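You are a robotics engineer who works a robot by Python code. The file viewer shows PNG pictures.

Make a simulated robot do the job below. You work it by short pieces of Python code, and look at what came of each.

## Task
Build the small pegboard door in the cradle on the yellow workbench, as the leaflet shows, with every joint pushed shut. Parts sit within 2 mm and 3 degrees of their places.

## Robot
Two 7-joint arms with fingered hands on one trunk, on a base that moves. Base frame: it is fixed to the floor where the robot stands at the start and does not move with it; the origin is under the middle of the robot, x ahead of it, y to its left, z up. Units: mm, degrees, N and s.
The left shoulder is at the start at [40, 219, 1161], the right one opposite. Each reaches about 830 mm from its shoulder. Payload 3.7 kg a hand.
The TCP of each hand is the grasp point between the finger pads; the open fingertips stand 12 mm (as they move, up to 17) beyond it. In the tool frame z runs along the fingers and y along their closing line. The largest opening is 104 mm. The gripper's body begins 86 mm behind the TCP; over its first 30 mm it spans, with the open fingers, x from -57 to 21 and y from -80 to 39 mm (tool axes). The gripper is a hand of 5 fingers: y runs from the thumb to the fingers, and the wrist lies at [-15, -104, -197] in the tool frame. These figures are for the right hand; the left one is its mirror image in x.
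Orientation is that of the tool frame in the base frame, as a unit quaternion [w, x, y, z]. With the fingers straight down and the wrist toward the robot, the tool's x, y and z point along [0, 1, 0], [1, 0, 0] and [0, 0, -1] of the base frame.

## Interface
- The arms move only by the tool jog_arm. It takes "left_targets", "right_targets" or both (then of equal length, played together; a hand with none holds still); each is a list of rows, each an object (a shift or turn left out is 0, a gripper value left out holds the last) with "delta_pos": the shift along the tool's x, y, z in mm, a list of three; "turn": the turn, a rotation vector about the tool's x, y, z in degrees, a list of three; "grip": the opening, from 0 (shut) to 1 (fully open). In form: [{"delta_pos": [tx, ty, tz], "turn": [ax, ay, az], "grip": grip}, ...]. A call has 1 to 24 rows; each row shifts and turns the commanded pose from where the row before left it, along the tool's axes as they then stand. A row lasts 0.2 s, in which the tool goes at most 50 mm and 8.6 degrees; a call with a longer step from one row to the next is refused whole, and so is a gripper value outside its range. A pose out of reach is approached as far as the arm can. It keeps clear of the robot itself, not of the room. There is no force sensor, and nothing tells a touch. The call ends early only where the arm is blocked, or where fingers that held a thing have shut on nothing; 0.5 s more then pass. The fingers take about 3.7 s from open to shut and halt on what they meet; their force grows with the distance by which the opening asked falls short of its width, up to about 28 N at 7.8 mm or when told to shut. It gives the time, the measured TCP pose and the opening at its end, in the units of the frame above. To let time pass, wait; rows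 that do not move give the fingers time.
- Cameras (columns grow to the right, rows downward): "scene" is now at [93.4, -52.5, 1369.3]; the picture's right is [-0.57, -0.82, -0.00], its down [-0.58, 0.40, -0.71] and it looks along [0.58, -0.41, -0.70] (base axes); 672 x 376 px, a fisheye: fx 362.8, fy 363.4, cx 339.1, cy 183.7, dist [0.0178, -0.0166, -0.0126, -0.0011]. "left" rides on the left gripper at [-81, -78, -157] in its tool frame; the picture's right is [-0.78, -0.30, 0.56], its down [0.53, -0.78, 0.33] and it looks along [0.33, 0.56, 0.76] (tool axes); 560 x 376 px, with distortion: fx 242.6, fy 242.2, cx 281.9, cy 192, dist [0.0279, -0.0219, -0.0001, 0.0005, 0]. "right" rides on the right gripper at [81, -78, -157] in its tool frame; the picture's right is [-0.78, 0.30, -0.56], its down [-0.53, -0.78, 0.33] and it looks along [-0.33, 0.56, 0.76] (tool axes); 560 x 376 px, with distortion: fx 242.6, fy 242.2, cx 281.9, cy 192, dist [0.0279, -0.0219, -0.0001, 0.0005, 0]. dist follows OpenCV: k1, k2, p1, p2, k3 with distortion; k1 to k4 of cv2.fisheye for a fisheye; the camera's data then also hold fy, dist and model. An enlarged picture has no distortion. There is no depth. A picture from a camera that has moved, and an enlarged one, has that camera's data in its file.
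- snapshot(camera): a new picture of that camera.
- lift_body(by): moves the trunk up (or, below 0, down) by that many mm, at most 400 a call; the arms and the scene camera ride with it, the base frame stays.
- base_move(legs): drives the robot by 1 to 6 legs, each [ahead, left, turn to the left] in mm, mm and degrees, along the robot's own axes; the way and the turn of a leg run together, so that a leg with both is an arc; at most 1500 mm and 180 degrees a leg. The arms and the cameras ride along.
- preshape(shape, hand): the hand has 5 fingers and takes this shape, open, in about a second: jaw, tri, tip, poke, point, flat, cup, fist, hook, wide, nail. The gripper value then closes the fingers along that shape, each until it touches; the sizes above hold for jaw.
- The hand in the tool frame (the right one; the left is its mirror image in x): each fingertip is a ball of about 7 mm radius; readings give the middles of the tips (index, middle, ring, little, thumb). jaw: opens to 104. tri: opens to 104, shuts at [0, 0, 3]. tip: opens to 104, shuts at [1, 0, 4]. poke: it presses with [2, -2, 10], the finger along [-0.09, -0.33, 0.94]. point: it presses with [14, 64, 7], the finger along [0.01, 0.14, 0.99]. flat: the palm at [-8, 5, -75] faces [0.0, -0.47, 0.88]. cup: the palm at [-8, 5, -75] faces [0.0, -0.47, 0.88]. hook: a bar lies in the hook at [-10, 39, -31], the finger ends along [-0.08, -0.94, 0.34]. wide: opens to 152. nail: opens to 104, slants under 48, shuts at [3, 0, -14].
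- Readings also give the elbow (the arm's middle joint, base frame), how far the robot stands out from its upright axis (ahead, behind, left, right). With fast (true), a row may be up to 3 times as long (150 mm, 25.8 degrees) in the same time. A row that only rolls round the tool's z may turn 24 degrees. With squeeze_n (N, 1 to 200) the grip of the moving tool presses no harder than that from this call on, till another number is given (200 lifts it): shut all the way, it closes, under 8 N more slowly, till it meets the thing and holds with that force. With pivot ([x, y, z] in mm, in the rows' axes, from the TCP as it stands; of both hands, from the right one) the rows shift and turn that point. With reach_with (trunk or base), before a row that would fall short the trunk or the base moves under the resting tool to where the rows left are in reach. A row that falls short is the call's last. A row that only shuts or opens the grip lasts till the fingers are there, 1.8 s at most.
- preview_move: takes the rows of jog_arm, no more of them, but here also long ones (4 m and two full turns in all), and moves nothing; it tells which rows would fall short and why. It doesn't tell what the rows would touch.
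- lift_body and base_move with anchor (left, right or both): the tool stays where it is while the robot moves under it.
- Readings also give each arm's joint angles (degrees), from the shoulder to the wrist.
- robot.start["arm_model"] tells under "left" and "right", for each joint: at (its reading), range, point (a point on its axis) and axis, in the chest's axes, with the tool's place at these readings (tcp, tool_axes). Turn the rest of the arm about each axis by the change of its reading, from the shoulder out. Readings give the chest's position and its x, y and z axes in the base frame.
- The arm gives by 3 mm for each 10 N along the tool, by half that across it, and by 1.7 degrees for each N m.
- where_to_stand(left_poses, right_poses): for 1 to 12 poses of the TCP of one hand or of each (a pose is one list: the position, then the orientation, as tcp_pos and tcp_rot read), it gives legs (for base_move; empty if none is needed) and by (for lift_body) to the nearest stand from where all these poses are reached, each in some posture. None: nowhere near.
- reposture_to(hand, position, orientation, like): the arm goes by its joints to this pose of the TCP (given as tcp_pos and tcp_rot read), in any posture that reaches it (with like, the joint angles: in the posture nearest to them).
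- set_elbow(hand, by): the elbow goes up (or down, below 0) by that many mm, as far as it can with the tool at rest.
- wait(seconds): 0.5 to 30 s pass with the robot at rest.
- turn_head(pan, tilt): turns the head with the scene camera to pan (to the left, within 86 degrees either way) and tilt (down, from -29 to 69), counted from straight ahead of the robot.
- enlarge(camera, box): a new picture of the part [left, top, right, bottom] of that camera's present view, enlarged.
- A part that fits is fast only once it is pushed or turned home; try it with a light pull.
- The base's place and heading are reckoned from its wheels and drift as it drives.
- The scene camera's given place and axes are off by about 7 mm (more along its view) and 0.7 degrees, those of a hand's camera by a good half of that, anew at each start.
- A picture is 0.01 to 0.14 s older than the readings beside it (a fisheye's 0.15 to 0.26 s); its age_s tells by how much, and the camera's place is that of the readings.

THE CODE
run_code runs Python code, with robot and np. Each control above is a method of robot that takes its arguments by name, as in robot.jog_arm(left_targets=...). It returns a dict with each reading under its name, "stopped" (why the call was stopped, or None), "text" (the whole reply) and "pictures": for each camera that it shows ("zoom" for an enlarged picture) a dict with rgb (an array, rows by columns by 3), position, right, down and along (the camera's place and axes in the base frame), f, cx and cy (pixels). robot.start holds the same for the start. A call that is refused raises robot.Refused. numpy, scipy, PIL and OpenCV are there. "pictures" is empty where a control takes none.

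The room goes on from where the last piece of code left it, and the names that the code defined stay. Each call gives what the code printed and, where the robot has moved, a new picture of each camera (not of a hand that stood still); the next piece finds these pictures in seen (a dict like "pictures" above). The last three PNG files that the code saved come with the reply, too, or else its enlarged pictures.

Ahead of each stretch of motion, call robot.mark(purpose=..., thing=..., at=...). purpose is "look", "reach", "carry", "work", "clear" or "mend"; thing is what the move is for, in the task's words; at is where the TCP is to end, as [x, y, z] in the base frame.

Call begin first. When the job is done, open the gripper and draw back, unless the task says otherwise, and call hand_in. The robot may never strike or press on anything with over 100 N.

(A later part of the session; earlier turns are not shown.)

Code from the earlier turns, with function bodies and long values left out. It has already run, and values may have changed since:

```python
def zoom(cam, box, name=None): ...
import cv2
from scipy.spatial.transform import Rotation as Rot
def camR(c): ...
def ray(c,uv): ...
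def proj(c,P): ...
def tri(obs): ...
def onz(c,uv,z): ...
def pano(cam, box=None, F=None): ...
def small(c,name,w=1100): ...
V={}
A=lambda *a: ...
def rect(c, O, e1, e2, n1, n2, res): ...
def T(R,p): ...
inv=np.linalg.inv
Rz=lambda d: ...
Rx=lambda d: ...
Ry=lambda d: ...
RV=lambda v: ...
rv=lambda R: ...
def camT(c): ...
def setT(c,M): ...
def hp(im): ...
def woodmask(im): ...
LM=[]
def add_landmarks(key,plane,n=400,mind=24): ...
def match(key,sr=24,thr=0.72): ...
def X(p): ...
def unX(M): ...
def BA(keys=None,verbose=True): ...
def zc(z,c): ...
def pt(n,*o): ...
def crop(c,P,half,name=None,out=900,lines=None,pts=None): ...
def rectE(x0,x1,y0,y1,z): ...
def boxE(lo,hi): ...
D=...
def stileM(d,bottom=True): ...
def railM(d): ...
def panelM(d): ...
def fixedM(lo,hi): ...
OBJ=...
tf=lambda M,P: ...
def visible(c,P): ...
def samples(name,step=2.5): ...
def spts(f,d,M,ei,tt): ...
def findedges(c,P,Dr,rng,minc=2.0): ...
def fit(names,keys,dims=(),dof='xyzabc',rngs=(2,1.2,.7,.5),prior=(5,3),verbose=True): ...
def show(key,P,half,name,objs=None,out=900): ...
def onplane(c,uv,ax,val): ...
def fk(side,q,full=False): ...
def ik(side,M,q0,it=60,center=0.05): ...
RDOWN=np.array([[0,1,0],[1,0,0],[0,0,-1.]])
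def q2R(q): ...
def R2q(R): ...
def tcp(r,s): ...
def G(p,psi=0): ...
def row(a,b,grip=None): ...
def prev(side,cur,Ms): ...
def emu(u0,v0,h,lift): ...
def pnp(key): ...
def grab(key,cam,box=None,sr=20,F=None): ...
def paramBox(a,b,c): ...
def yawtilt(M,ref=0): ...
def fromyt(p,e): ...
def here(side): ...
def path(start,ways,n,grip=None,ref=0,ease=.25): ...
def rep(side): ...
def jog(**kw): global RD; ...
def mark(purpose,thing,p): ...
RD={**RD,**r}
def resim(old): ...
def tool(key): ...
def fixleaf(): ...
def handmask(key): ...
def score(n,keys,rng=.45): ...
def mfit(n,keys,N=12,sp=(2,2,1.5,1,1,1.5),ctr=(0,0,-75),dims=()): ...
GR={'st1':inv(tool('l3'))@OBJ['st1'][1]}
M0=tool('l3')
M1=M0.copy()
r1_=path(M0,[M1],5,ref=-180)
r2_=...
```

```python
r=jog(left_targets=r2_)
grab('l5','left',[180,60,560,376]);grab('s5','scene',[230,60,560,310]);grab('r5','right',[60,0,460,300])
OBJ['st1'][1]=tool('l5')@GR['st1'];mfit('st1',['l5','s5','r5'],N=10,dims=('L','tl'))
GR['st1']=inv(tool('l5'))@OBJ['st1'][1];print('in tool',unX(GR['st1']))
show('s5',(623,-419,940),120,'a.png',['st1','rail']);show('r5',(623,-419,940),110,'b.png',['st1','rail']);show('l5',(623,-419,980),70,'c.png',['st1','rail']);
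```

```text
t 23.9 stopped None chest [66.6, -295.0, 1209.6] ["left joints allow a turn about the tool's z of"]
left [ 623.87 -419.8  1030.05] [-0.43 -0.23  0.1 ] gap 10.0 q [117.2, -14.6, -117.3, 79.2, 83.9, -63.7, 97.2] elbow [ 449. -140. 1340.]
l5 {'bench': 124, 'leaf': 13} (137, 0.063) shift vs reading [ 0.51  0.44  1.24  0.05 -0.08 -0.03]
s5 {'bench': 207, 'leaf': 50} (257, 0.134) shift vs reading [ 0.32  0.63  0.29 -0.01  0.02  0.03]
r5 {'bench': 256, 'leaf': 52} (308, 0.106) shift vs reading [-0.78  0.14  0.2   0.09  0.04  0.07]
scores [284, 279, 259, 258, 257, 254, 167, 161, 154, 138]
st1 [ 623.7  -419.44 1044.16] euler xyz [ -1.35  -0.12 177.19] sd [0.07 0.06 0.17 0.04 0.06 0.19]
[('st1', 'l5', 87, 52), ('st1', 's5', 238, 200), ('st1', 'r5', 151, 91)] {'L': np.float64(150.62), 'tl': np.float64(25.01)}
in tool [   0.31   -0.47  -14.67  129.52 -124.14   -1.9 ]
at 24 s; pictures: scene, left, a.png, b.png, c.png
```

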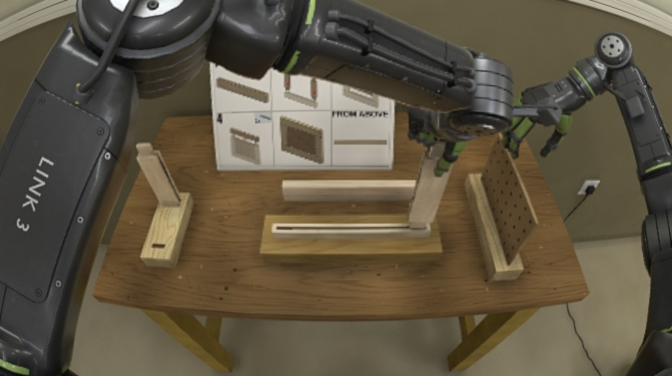

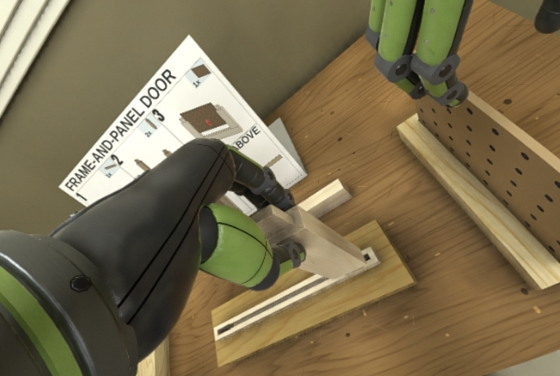

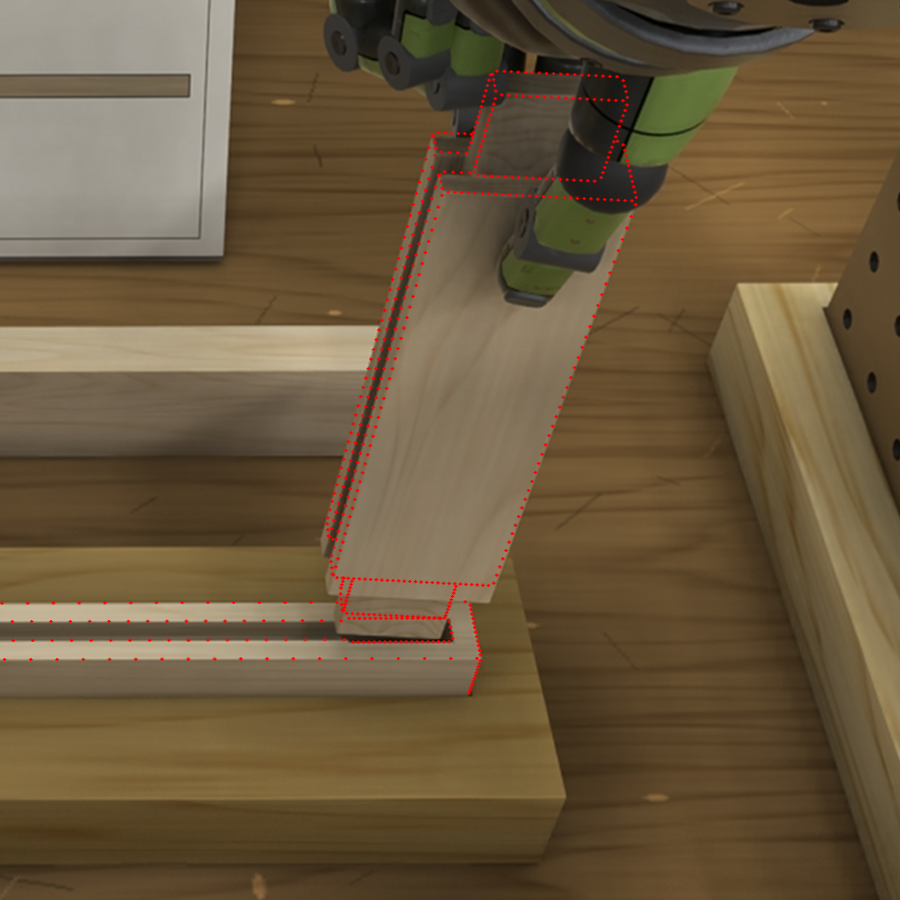

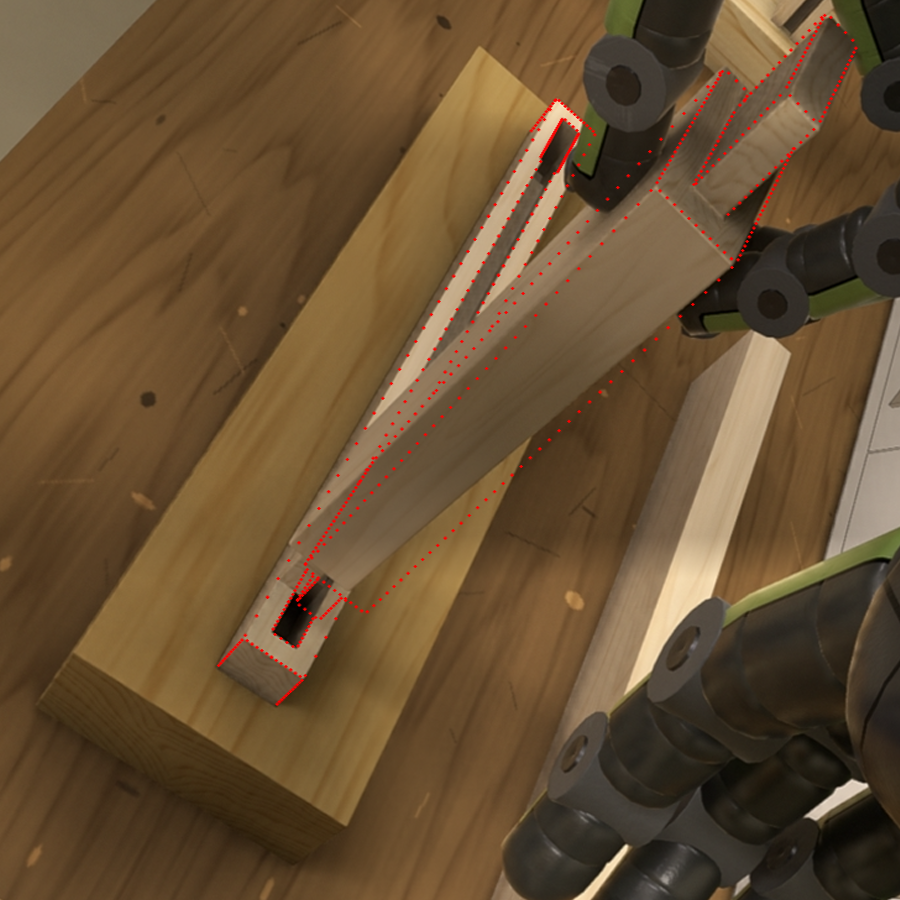

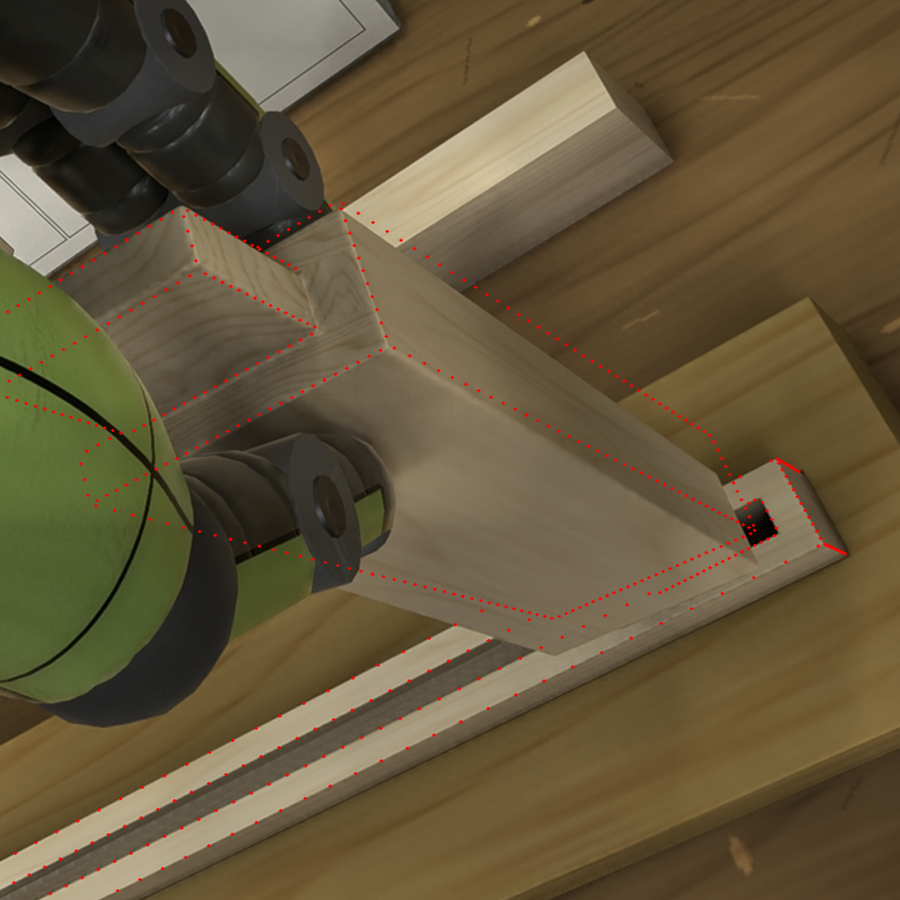

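```python
D.update(L=149.5,tl=25.2);print(RD['left_fingertips'])
M=OBJ['st1'][1];OBJ['st1'][1]=T(Ry(3.2)@Rx(.4)@M[:3,:3],M[:3,3])
mfit('st1',['l5','s5','r5'],N=8,sp=(1,1,1,.5,.5,1),dims=('L','tl'))
def ingrip(n,key):
    GR[n]=inv(tool(key))@OBJ[n][1];e=Rot.from_matrix(RDOWN@GR[n][:3,:3]).as_euler('zyx',degrees=True);print('in tool',GR[n][:3,3],'yaw,about v,about u',e)
ingrip('st1','l5')
show('s5',(623,-419,880),45,'a.png',['st1','rail']);show('r5',(623,-419,880),45,'b.png',['st1','rail']);show('l5',(623,-419,980),70,'c.png',['st1','rail']);
```

```text
[[-8.1, 12.3, 4.0], [7.0, 13.4, 3.7], [25.1, -3.6, -66.2], [36.9, -5.7, -69.8], [0.5, -16.1, 2.9]]
scores [530, 530, 530, 529, 527, 527, 518, 517]
st1 [ 623.41 -419.23 1043.46] euler xyz [ -2.13  -2.6  177.89] sd [0.04 0.05 0.1  0.03 0.03 0.09]
[('st1', 'l5', 194, 143), ('st1', 's5', 290, 262), ('st1', 'r5', 241, 177)] {'L': np.float64(149.25), 'tl': np.float64(25.2)}
in tool [  0.52  -0.77 -13.98] yaw,about v,about u [178.17   2.9    2.14]
at 24 s; pictures: a.png, b.png, c.png
```

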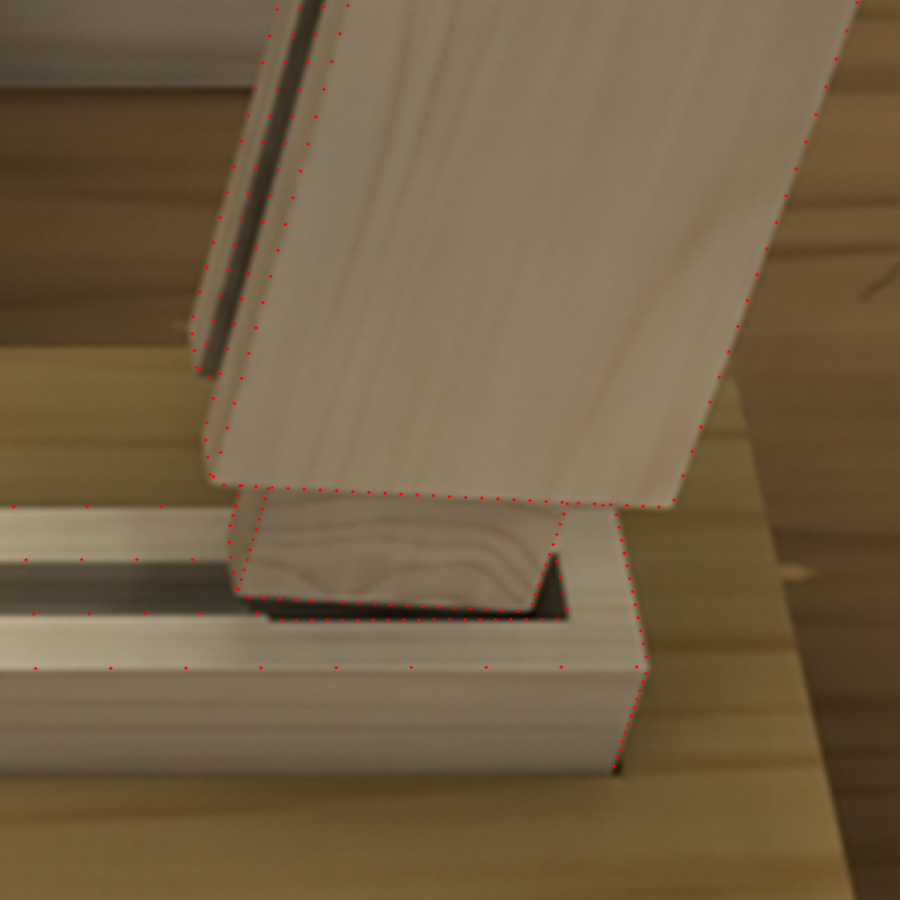

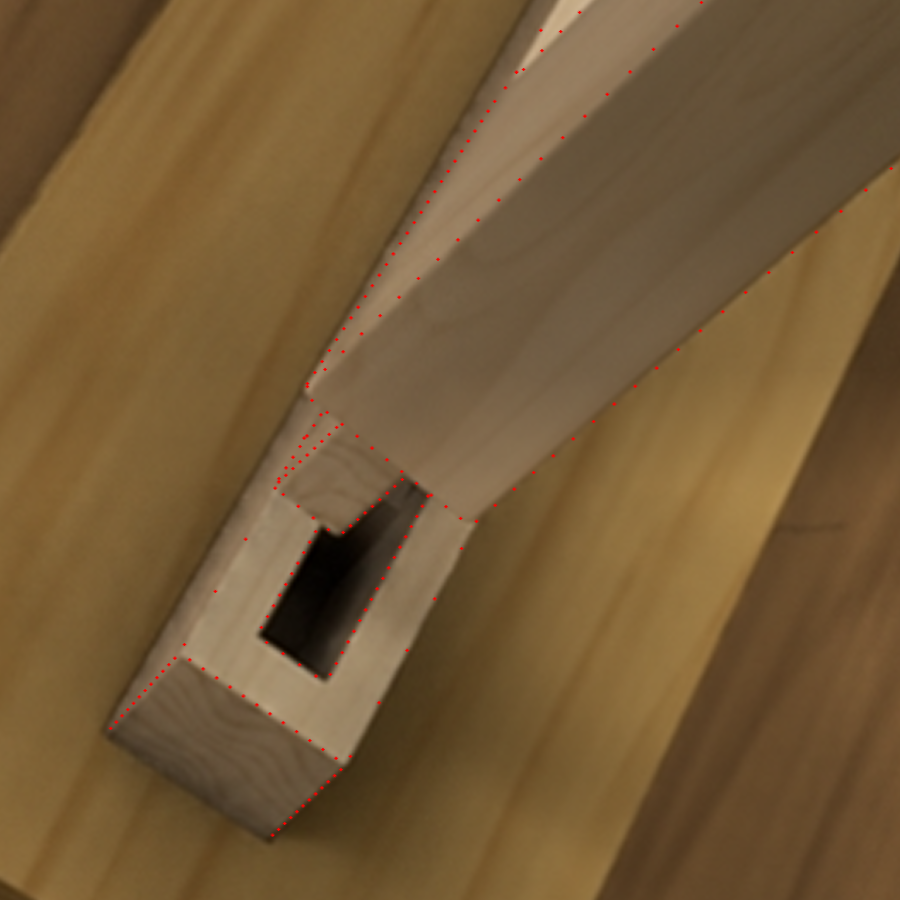

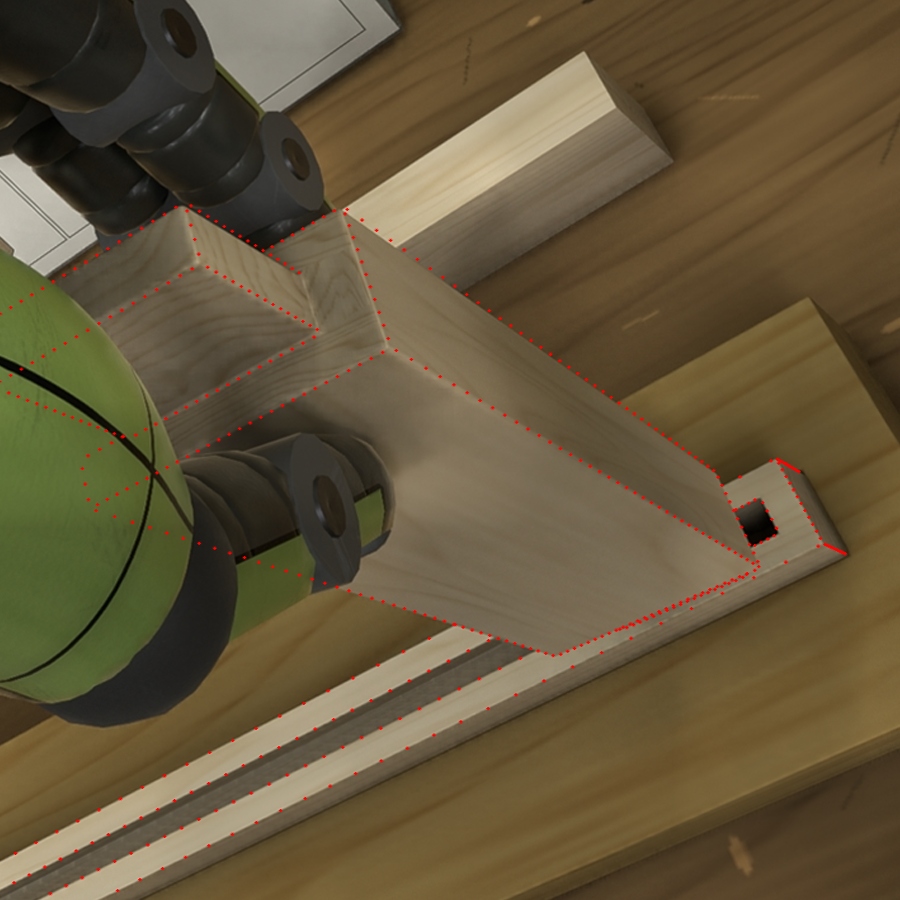

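```python
D.update(L=149.4)
def tipT(n): return OBJ[n][1]@T(np.eye(3),[0,0,-D['L']-D['tl']])
MC=D['RL']/2-D['W']/2
def mort(sg,h=0): return OBJ['rail'][1]@T(np.eye(3) if sg>0 else Rz(180),[0,sg*MC,h])
def err(n,sg):
    E=inv(OBJ['rail'][1]@T(np.eye(3),[0,sg*MC,0]))@tipT(n)@T(np.eye(3) if sg>0 else Rz(180),[0,0,0]);print(n,'tip vs mortise',E[:3,3],'rot u,v,z',rv(E));return E
def lin(a,b,n,grip=None):
    d=inv(a)@b;rows=[];cur=a
    for t in np.arange(1,n+1)/n:
        M=a@T(RV(rv(d)*t),d[:3,3]*t);rows.append(row(cur,M,grip));cur=M
    return rows
CNT=[6]
def look(boxes):
    i=CNT[0];CNT[0]+=1;ks=[]
    for cam,b in boxes.items(): ks.append(cam[0]+str(i));grab(ks[-1],cam,b,sr=12)
    for k in list(V):
        if 5<int(k[1:])<i-4: 
            V.pop(k)
            for l in LM: l['obs'].pop(k,None)
    return ks
BX1=dict(left=[180,60,560,376],scene=[250,110,560,310],right=[60,0,460,300])
err('st1',-1)
M0=tool('l5');M1=mort(-1,3)@inv(tipT('st1'))@M0
r=jog(left_targets=lin(M0,M1,4));print(r['left_fingertips'])
ks=look(BX1);OBJ['st1'][1]=tool(ks[0])@GR['st1'];mfit('st1',ks,N=8,sp=(1,1,1,.7,.7,1),ctr=(0,0,-20));ingrip('st1',ks[0]);err('st1',-1);print('tool err',unX(inv(M1)@tool(ks[0])))
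show(ks[1],(623,-419,870),35,'a.png',['st1','rail']);show(ks[2],(623,-419,870),35,'b.png',['st1','rail']);
```

```text
st1 tip vs mortise [-7.13  6.82 12.6 ] rot u,v,z [ 2.13  2.56 -2.2 ]
t 25.8 stopped None chest [67.7, -296.2, 1211.0] ["left joints allow a turn about the tool's z of"]
left [ 623.95 -420.92 1019.85] [ 1.88 -2.77 -2.23] gap 10.4 q [111.8, -12.5, -113.1, 81.8, 73.9, -68.5, 103.8] elbow [ 460. -131. 1319.]
[[-7.5, 13.5, 3.5], [12.0, 11.4, 4.6], [25.1, -3.6, -66.2], [36.9, -5.7, -69.8], [-2.4, -17.4, 3.1]]
l6 {'bench': 101, 'leaf': 13} (114, 0.069) shift vs reading [ 0.82 -0.94  1.67  0.05 -0.11 -0.  ]
s6 {'bench': 163, 'leaf': 26} (189, 0.143) shift vs reading [ 0.14  0.09  0.03 -0.05  0.03  0.04]
r6 {'bench': 244, 'leaf': 52} (296, 0.106) shift vs reading [-0.74  0.14  0.15  0.09  0.04  0.07]
scores [484, 473, 221, 218, 213, 196, 194, 181]
st1 [ 622.36 -421.35 1034.13] euler xyz [   1.03    0.59 -172.12] sd [0.05 0.06 0.11 0.04 0.03 0.12]
[('st1', 'l6', 190, 144), ('st1', 's6', 254, 214), ('st1', 'r6', 246, 196)] {}
in tool [ -0.74  -1.61 -13.55] yaw,about v,about u [-174.06    2.08    1.43]
st1 tip vs mortise [ 1.72 -4.95  3.02] rot u,v,z [-1.03 -0.66  7.83]
tool err [-0.74  0.23 -0.35  0.12 -0.3  -0.11]
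at 26 s; pictures: scene, left, a.png, b.png
```

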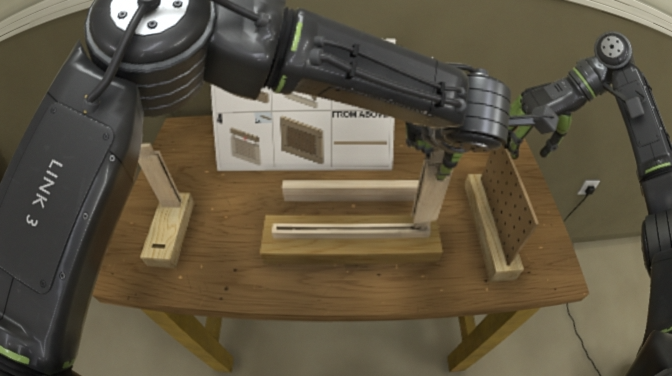

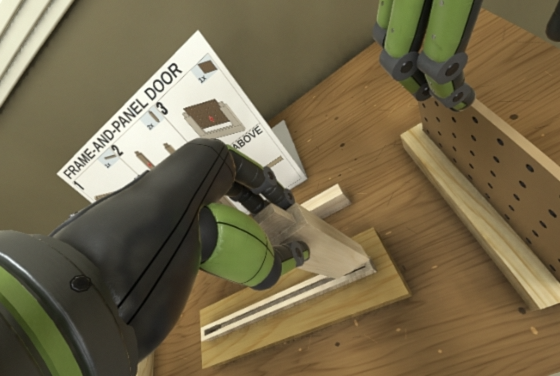

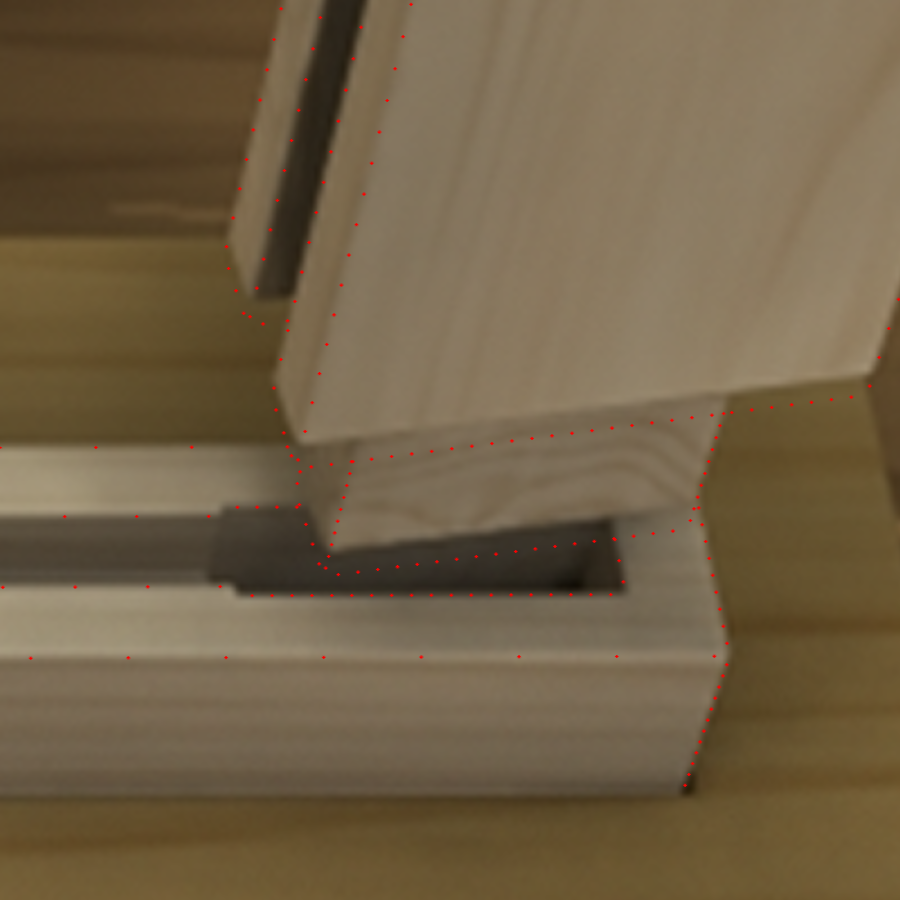

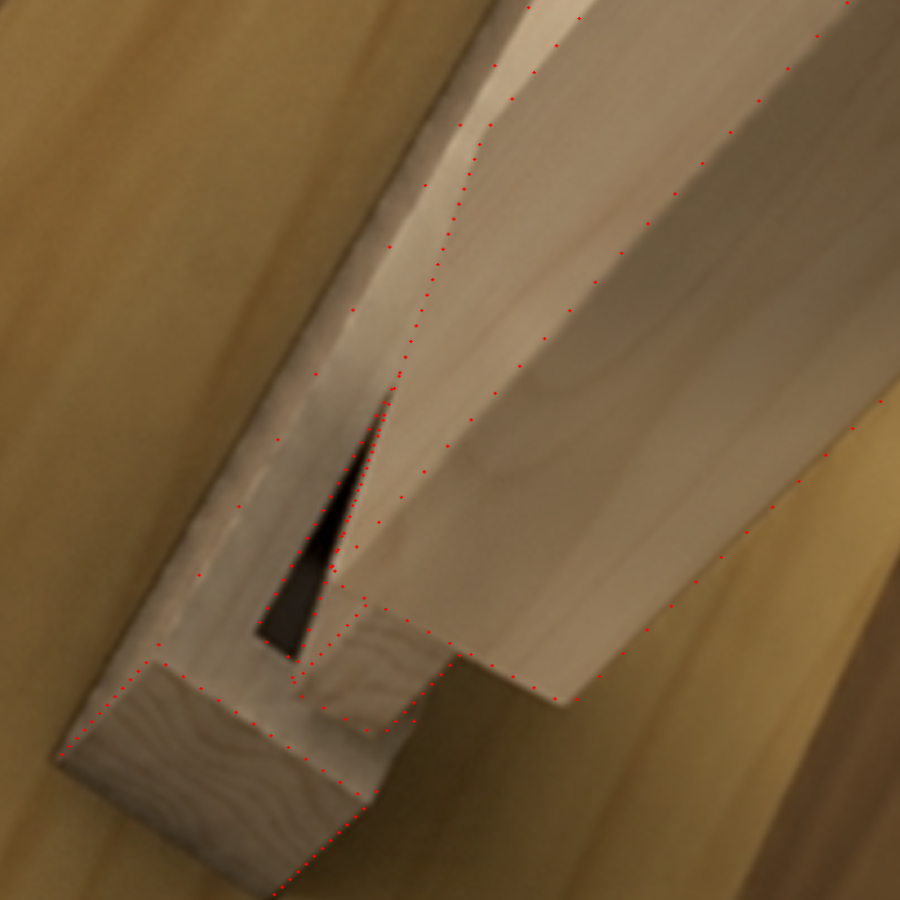

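```python
ims=[]
for i in range(4):
    r=robot.enlarge(camera='left',box=[240,180,390,280]);z=r['pictures']['zoom'];ims.append(z['rgb'].astype(float));print(z['age_s'],r.get('time_s'),z['position'],np.abs(ims[-1]-ims[0]).mean())
r=robot.snapshot(camera='left');print(r['text'],r.keys())
M=OBJ['st1'][1].copy()
for sub in(['l6','r6'],['s6','r6'],['l6','s6'],['l6'],['s6'],['r6']):
    OBJ['st1'][1]=M.copy();mfit('st1',sub,N=5,sp=(.5,.5,.5,.5,.5,.5),ctr=(0,0,-20));err('st1',-1)
OBJ['st1'][1]=M
show('r6',(623,-419,1025),45,'a.png',['st1']);show('l6',(623,-419,1020),40,'b.png',['st1']);show('s6',(623,-419,1025),50,'c.png',['st1']);
```

```text
0.048 None [ 397.7 -622.3 1178.2] 0.0
0.048 None [ 397.7 -622.3 1178.2] 2.0144714285714285
0.048 None [ 397.7 -622.3 1178.2] 2.3294301587301587
0.048 None [ 397.7 -622.3 1178.2] 5.343626984126984
taken dict_keys(['stopped', 'text', 'taken', 'pictures'])
scores [337, 337, 337, 337, 337]
st1 [ 622.33 -421.09 1034.06] euler xyz [   1.33    0.56 -171.89] sd [0.07 0.09 0.12 0.05 0.03 0.11]
[('st1', 'l6', 199, 185), ('st1', 'r6', 243, 197)] {}
st1 tip vs mortise [ 1.73 -5.6   2.96] rot u,v,z [-1.33 -0.66  8.06]
scores [365, 365, 365, 365, 364]
st1 [ 622.3  -421.4  1034.33] euler xyz [   0.98    0.59 -172.28] sd [0.05 0.06 0.11 0.03 0.03 0.11]
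[('st1', 's6', 259, 221), ('st1', 'r6', 237, 178)] {}
st1 tip vs mortise [ 1.62 -4.84  3.22] rot u,v,z [-0.98 -0.65  7.67]
scores [351, 351, 351, 351, 350]
st1 [ 621.82 -421.25 1036.22] euler xyz [   1.16    1.01 -172.15] sd [0.07 0.05 0.13 0.03 0.04 0.15]
[('st1', 'l6', 168, 134), ('st1', 's6', 276, 255)] {}
st1 tip vs mortise [ 2.5  -5.06  5.13] rot u,v,z [-1.13 -1.09  7.8 ]
scores [175, 175, 175, 175, 173]
st1 [ 622.61 -420.94 1033.4 ] euler xyz [   1.34    0.49 -171.52] sd [0.27 0.16 0.44 0.06 0.07 0.19]
[('st1', 'l6', 205, 195)] {}
st1 tip vs mortise [ 1.81 -5.49  2.3 ] rot u,v,z [-1.34 -0.58  8.43]
scores [243, 243, 243, 239, 239]
st1 [ 623.03 -421.68 1035.81] euler xyz [   1.04    0.74 -172.51] sd [0.59 0.31 0.68 0.05 0.08 0.19]
[('st1', 's6', 274, 255)] {}
st1 tip vs mortise [ 2.81 -5.26  4.7 ] rot u,v,z [-1.03 -0.81  7.44]
scores [181, 178, 178, 178, 178]
st1 [ 622.65 -419.64 1033.11] euler xyz [   1.56    0.46 -171.97] sd [0.29 0.86 0.57 0.18 0.07 0.13]
[('st1', 'r6', 248, 200)] {}
st1 tip vs mortise [ 1.84 -4.89  2.02] rot u,v,z [-1.57 -0.57  7.98]
at 26 s; pictures: a.png, b.png, c.png
```

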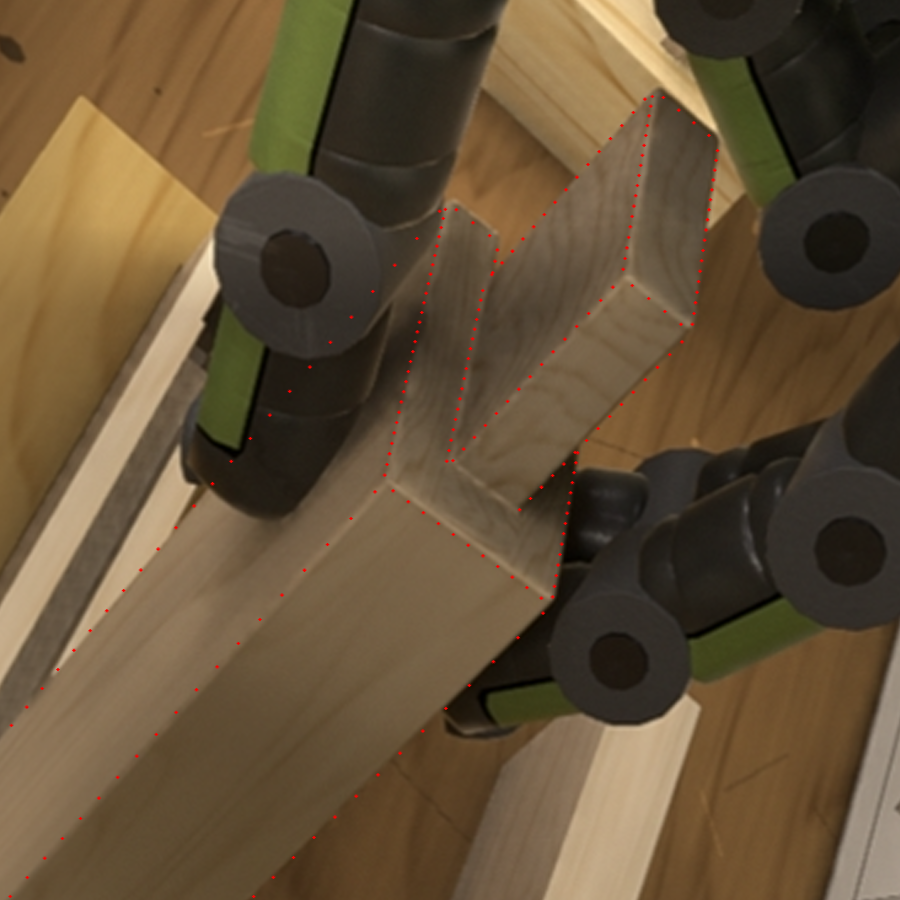

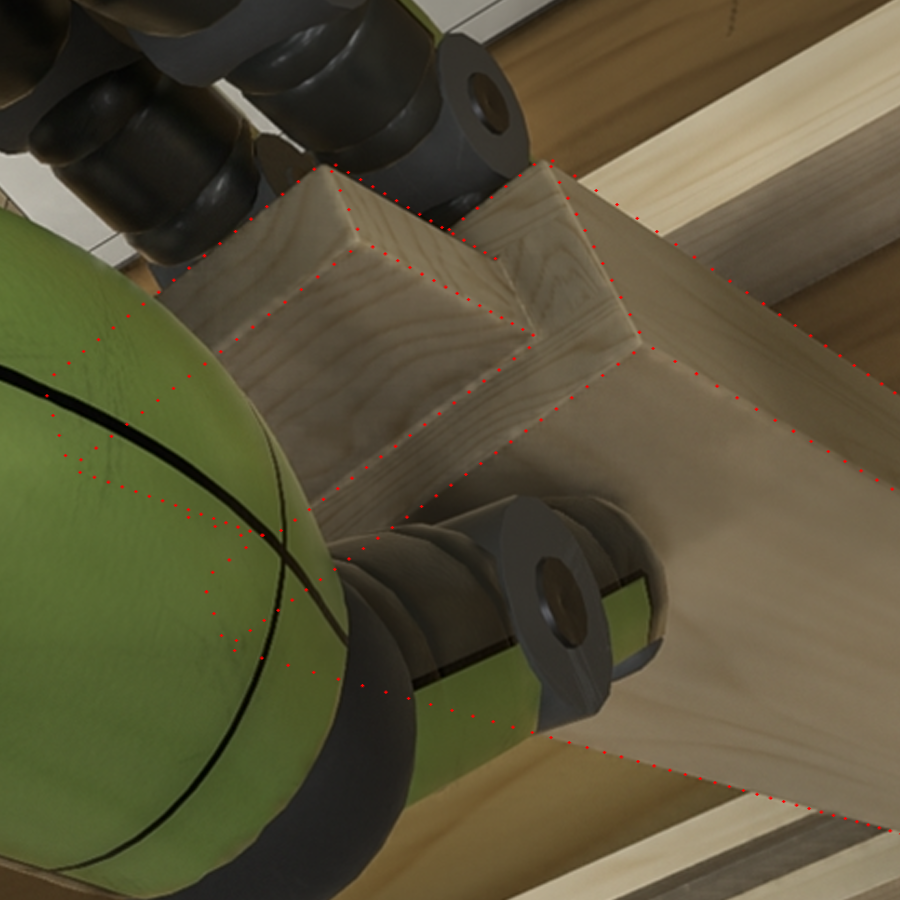

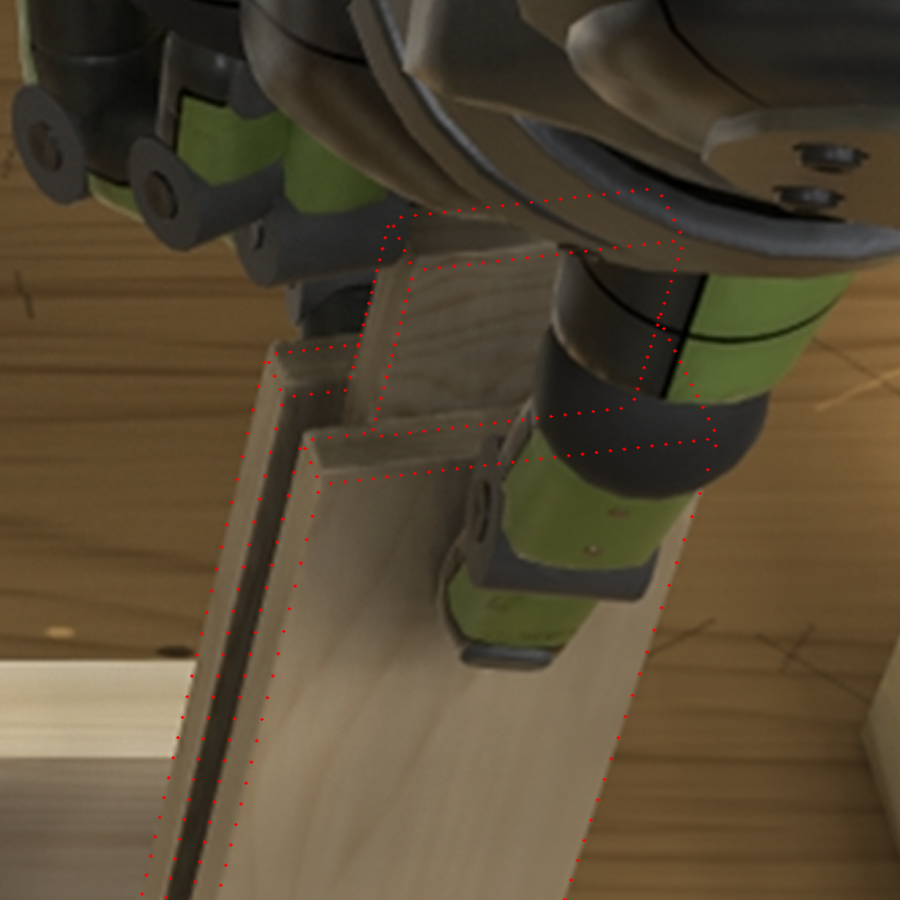

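```python
r=jog(left_targets=[dict(delta_pos=[0,0,0])]*2,squeeze_n=12);print(r['left_fingertips'])
ks=look(BX1);mfit('st1',ks,N=10,sp=(1,1,1,1,1,4),ctr=(0,0,-20));ingrip('st1',ks[0]);err('st1',-1)
show(ks[1],(623,-419,870),35,'a.png',['st1','rail']);show(ks[2],(623,-419,870),35,'b.png',['st1','rail']);show(ks[2],(623,-419,1025),45,'c.png',['st1']);
```

```text
t 26.7 stopped None chest [67.7, -296.2, 1211.0] ["left joints allow a turn about the tool's z of"]
left [ 624.1  -421.09 1020.35] [ 2.04 -2.78 -2.23] gap 11.6 q [111.8, -12.6, -113.1, 81.7, 74.0, -68.5, 103.7] elbow [ 459. -128. 1317.]
[[-8.4, 11.6, 4.2], [9.9, 13.3, 4.3], [25.1, -3.6, -66.2], [36.9, -5.7, -69.8], [-0.5, -17.3, 2.8]]
l7 {'bench': 102, 'leaf': 13} (115, 0.064) shift vs reading [ 0.78 -0.96  1.66  0.06 -0.1  -0.  ]
s7 {'bench': 161, 'leaf': 26} (187, 0.145) shift vs reading [ 0.08 -0.03  0.1  -0.05  0.03  0.04]
r7 {'bench': 255, 'leaf': 52} (307, 0.109) shift vs reading [-0.74  0.08  0.17  0.09  0.03  0.07]
scores [450, 449, 449, 449, 412, 389, 388, 381, 247, 209]
st1 [ 622.8  -420.38 1035.76] euler xyz [   2.75   -0.35 -178.98] sd [0.05 0.05 0.1  0.03 0.03 0.12]
[('st1', 'l7', 147, 83), ('st1', 's7', 283, 255), ('st1', 'r7', 238, 163)] {}
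in tool [  0.4   -1.21 -14.79] yaw,about v,about u [179.19   3.15  -0.35]
st1 tip vs mortise [-0.99 -9.49  4.81] rot u,v,z [-2.79  0.33  0.98]
at 27 s; pictures: scene, a.png, b.png, c.png
```

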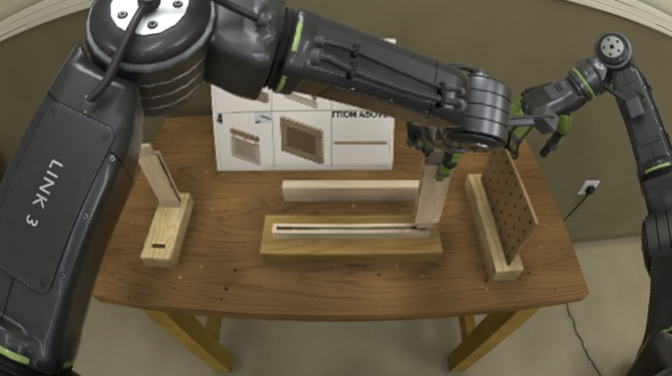

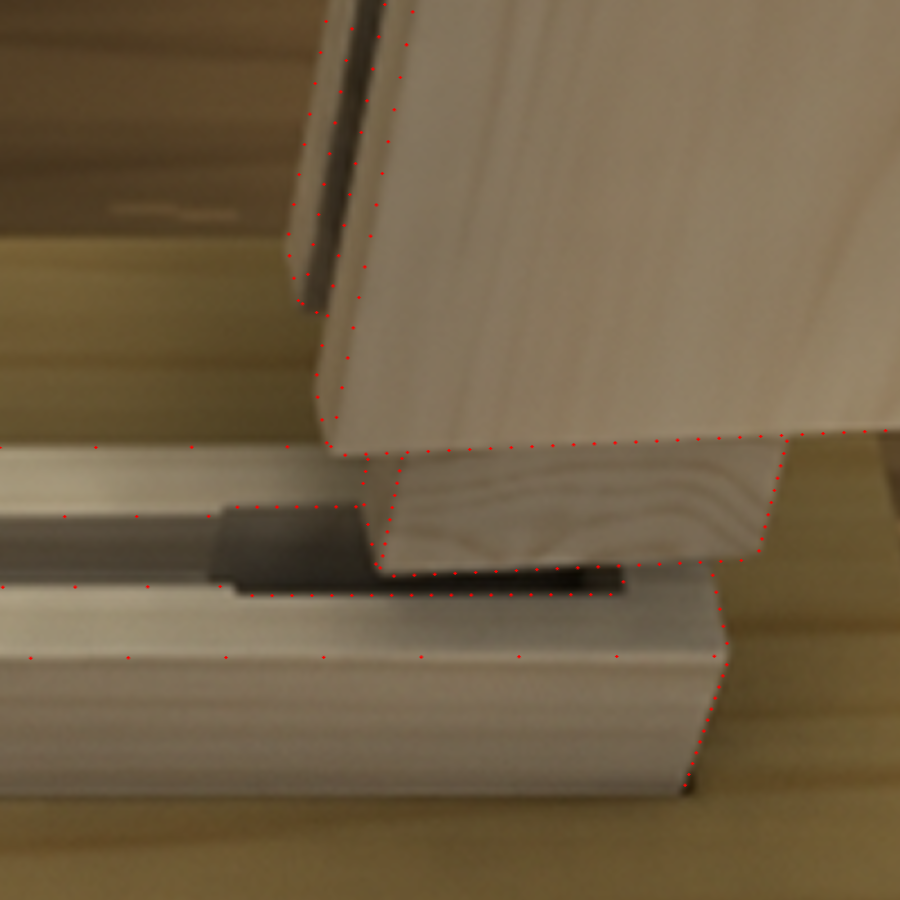

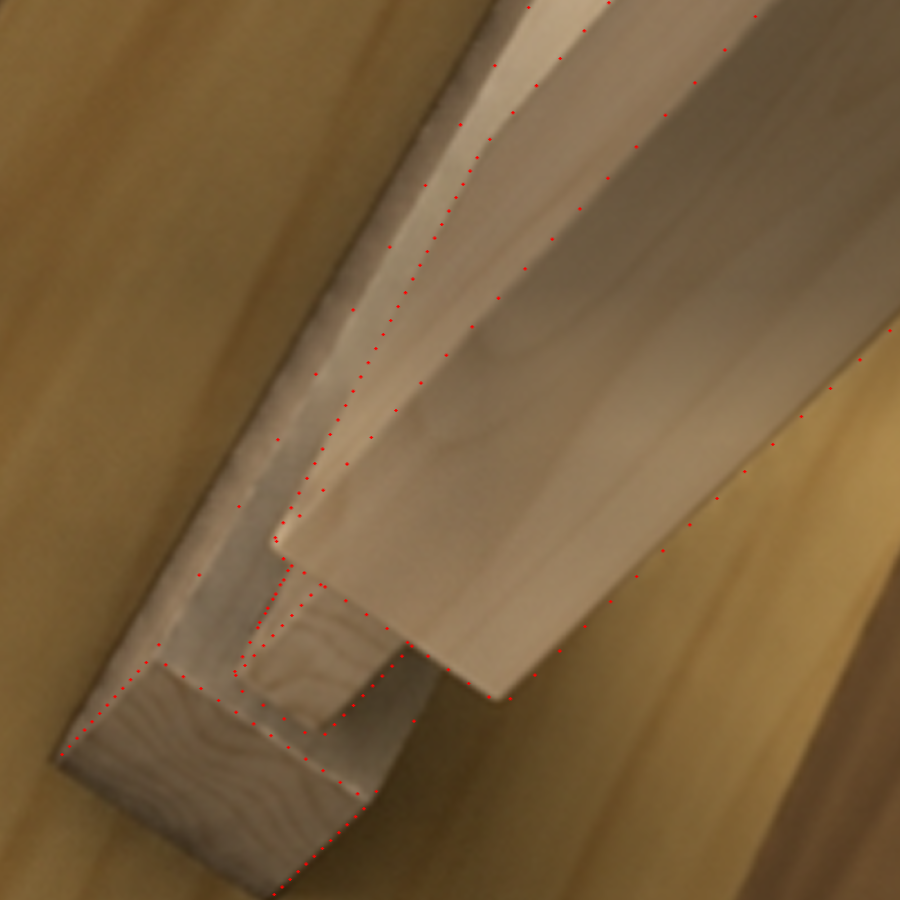

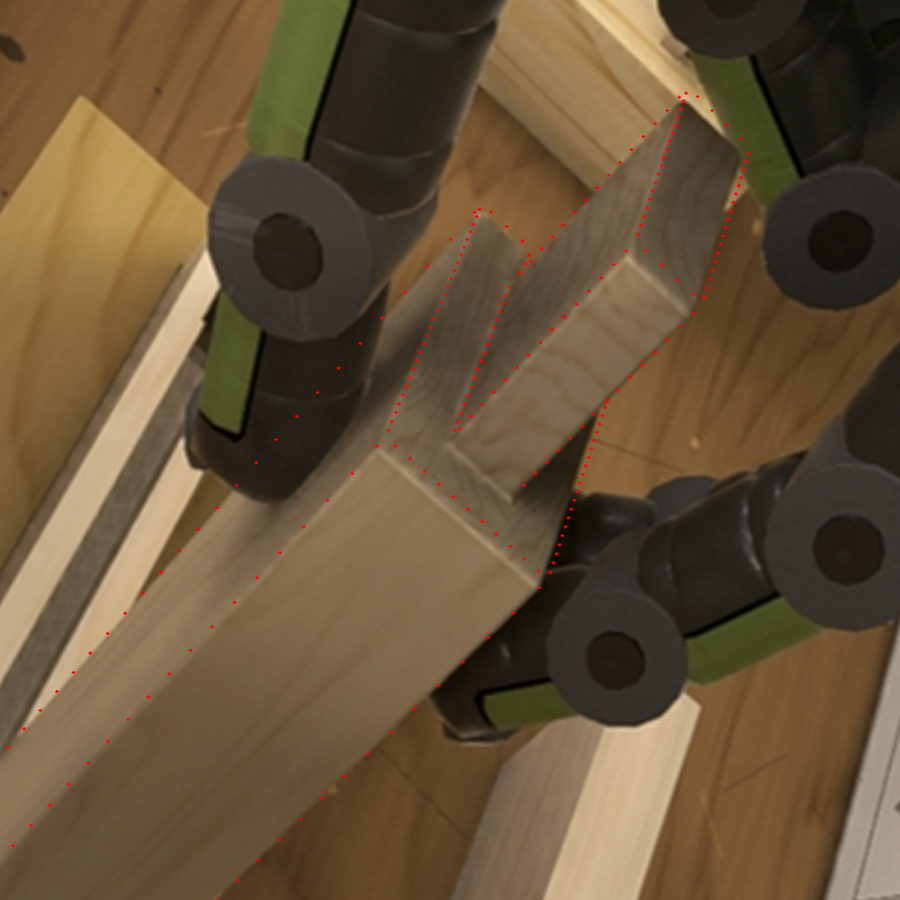

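```python
def wait(s):
    global RD
    r=robot.wait(seconds=s);RD={**RD,**r};return r
def quick(n,cam,ref,box=[235,170,400,300],N=5):
    c=pano(cam,box);setT(c,camT(V[ref]));V['q0']=c;mfit(n,['q0'],N=N,sp=(.7,.7,.7,1,1,2),ctr=(0,0,-20));ingrip(n,ref);return V.pop('q0')
quick('st1','left',ks[0])
for i in range(3):
    r=wait(.5);print(r['time_s'],r['left_finger_gap'],r['left_fingertips']);c=quick('st1','left',ks[0])
small(c,'a.png',800)
```

```text
scores [154, 154, 154, 154, 154]
st1 [ 623.45 -420.04 1033.14] euler xyz [   2.22   -0.37 -178.39] sd [0.31 0.23 0.53 0.07 0.08 0.2 ]
[('st1', 'q0', 188, 171)] {}
in tool [  0.82  -0.68 -12.16] yaw,about v,about u [179.76   3.14   0.17]
27.2 12.6 [[-9.2, 12.4, 3.7], [8.4, 13.3, 4.8], [25.1, -3.6, -66.2], [36.9, -5.7, -69.8], [-0.5, -17.3, 2.8]]
scores [154, 154, 154, 154, 154]
st1 [ 623.51 -419.4  1032.85] euler xyz [  3.66  -0.63 179.94] sd [0.35 0.29 0.61 0.08 0.09 0.2 ]
[('st1', 'q0', 197, 174)] {}
in tool [  1.47  -0.61 -11.89] yaw,about v,about u [178.19   3.51  -1.25]
27.7 12.0 [[-9.2, 11.7, 4.1], [8.4, 13.3, 4.8], [25.1, -3.6, -66.2], [36.9, -5.7, -69.8], [-0.5, -17.3, 2.8]]
scores [153, 153, 153, 153, 153]
st1 [ 623.94 -419.62 1032.89] euler xyz [   3.16   -1.46 -179.8 ] sd [0.36 0.27 0.6  0.07 0.09 0.2 ]
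[('st1', 'q0', 192, 175)] {}
in tool [  1.24  -0.19 -11.9 ] yaw,about v,about u [178.45   4.31  -0.73]
28.2 12.0 [[-9.2, 11.7, 4.1], [8.4, 13.3, 4.8], [25.1, -3.6, -66.2], [36.9, -5.7, -69.8], [-0.5, -17.3, 2.8]]
scores [154, 154, 154, 154, 154]
st1 [ 623.9  -419.64 1032.93] euler xyz [   3.17   -1.45 -179.83] sd [0.37 0.28 0.61 0.07 0.09 0.21]
[('st1', 'q0', 192, 174)] {}
in tool [  1.22  -0.22 -11.94] yaw,about v,about u [178.42   4.3   -0.73]
at 28 s; pictures: scene, a.png
```

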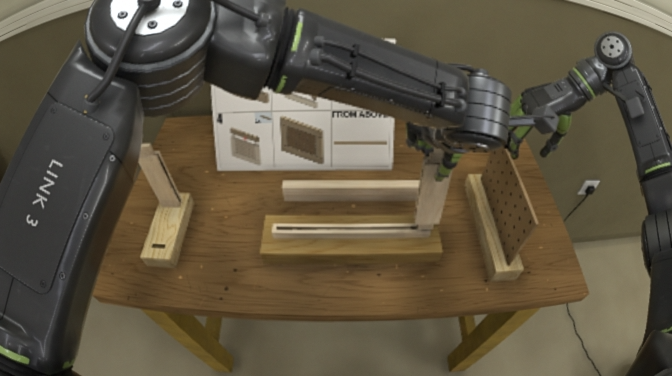

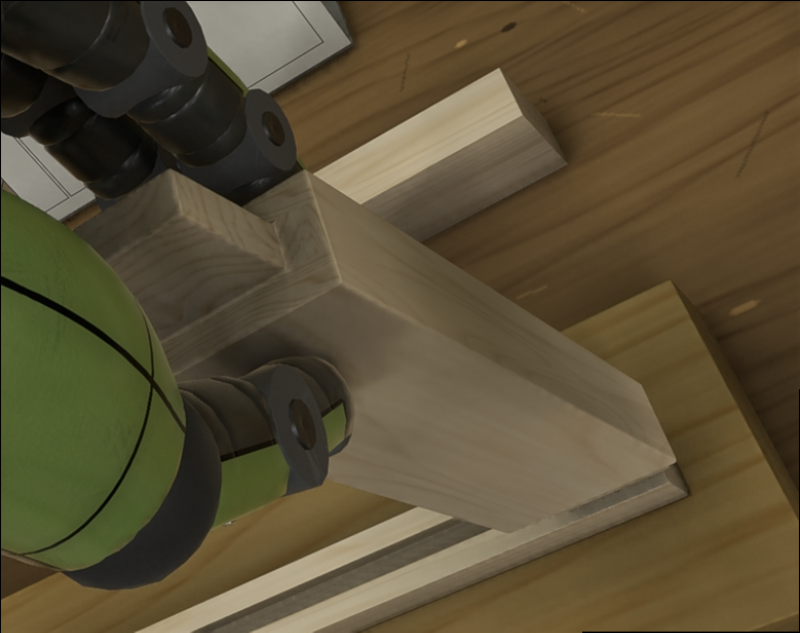

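```python
ks=look(BX1);mfit('st1',ks,N=4,sp=(.5,.5,.5,.5,.5,1),ctr=(0,0,-20));ingrip('st1',ks[0]);err('st1',-1)
show(ks[1],(623,-419,870),35,'a.png',['st1','rail']);show(ks[2],(623,-419,870),35,'b.png',['st1','rail']);show(ks[2],(623,-419,1025),45,'c.png',['st1']);
```

```text
l8 {'bench': 101, 'leaf': 13} (114, 0.069) shift vs reading [ 0.8  -0.89  1.63  0.06 -0.1  -0.  ]
s8 {'bench': 162, 'leaf': 26} (188, 0.147) shift vs reading [ 0.03  0.02  0.13 -0.05  0.03  0.04]
r8 {'bench': 248, 'leaf': 52} (300, 0.112) shift vs reading [-0.75  0.11  0.16  0.09  0.04  0.07]
scores [511, 510, 510, 510]
st1 [ 623.29 -420.   1034.62] euler xyz [  3.08  -1.28 179.58] sd [0.05 0.05 0.09 0.03 0.03 0.11]
[('st1', 'l8', 191, 141), ('st1', 's8', 280, 261), ('st1', 'r8', 248, 186)] {}
in tool [  0.76  -0.79 -13.66] yaw,about v,about u [177.82   4.16  -0.63]
st1 tip vs mortise [ -3.53 -10.08   3.76] rot u,v,z [-3.12  1.28 -0.43]
at 28 s; pictures: a.png, b.png, c.png
```

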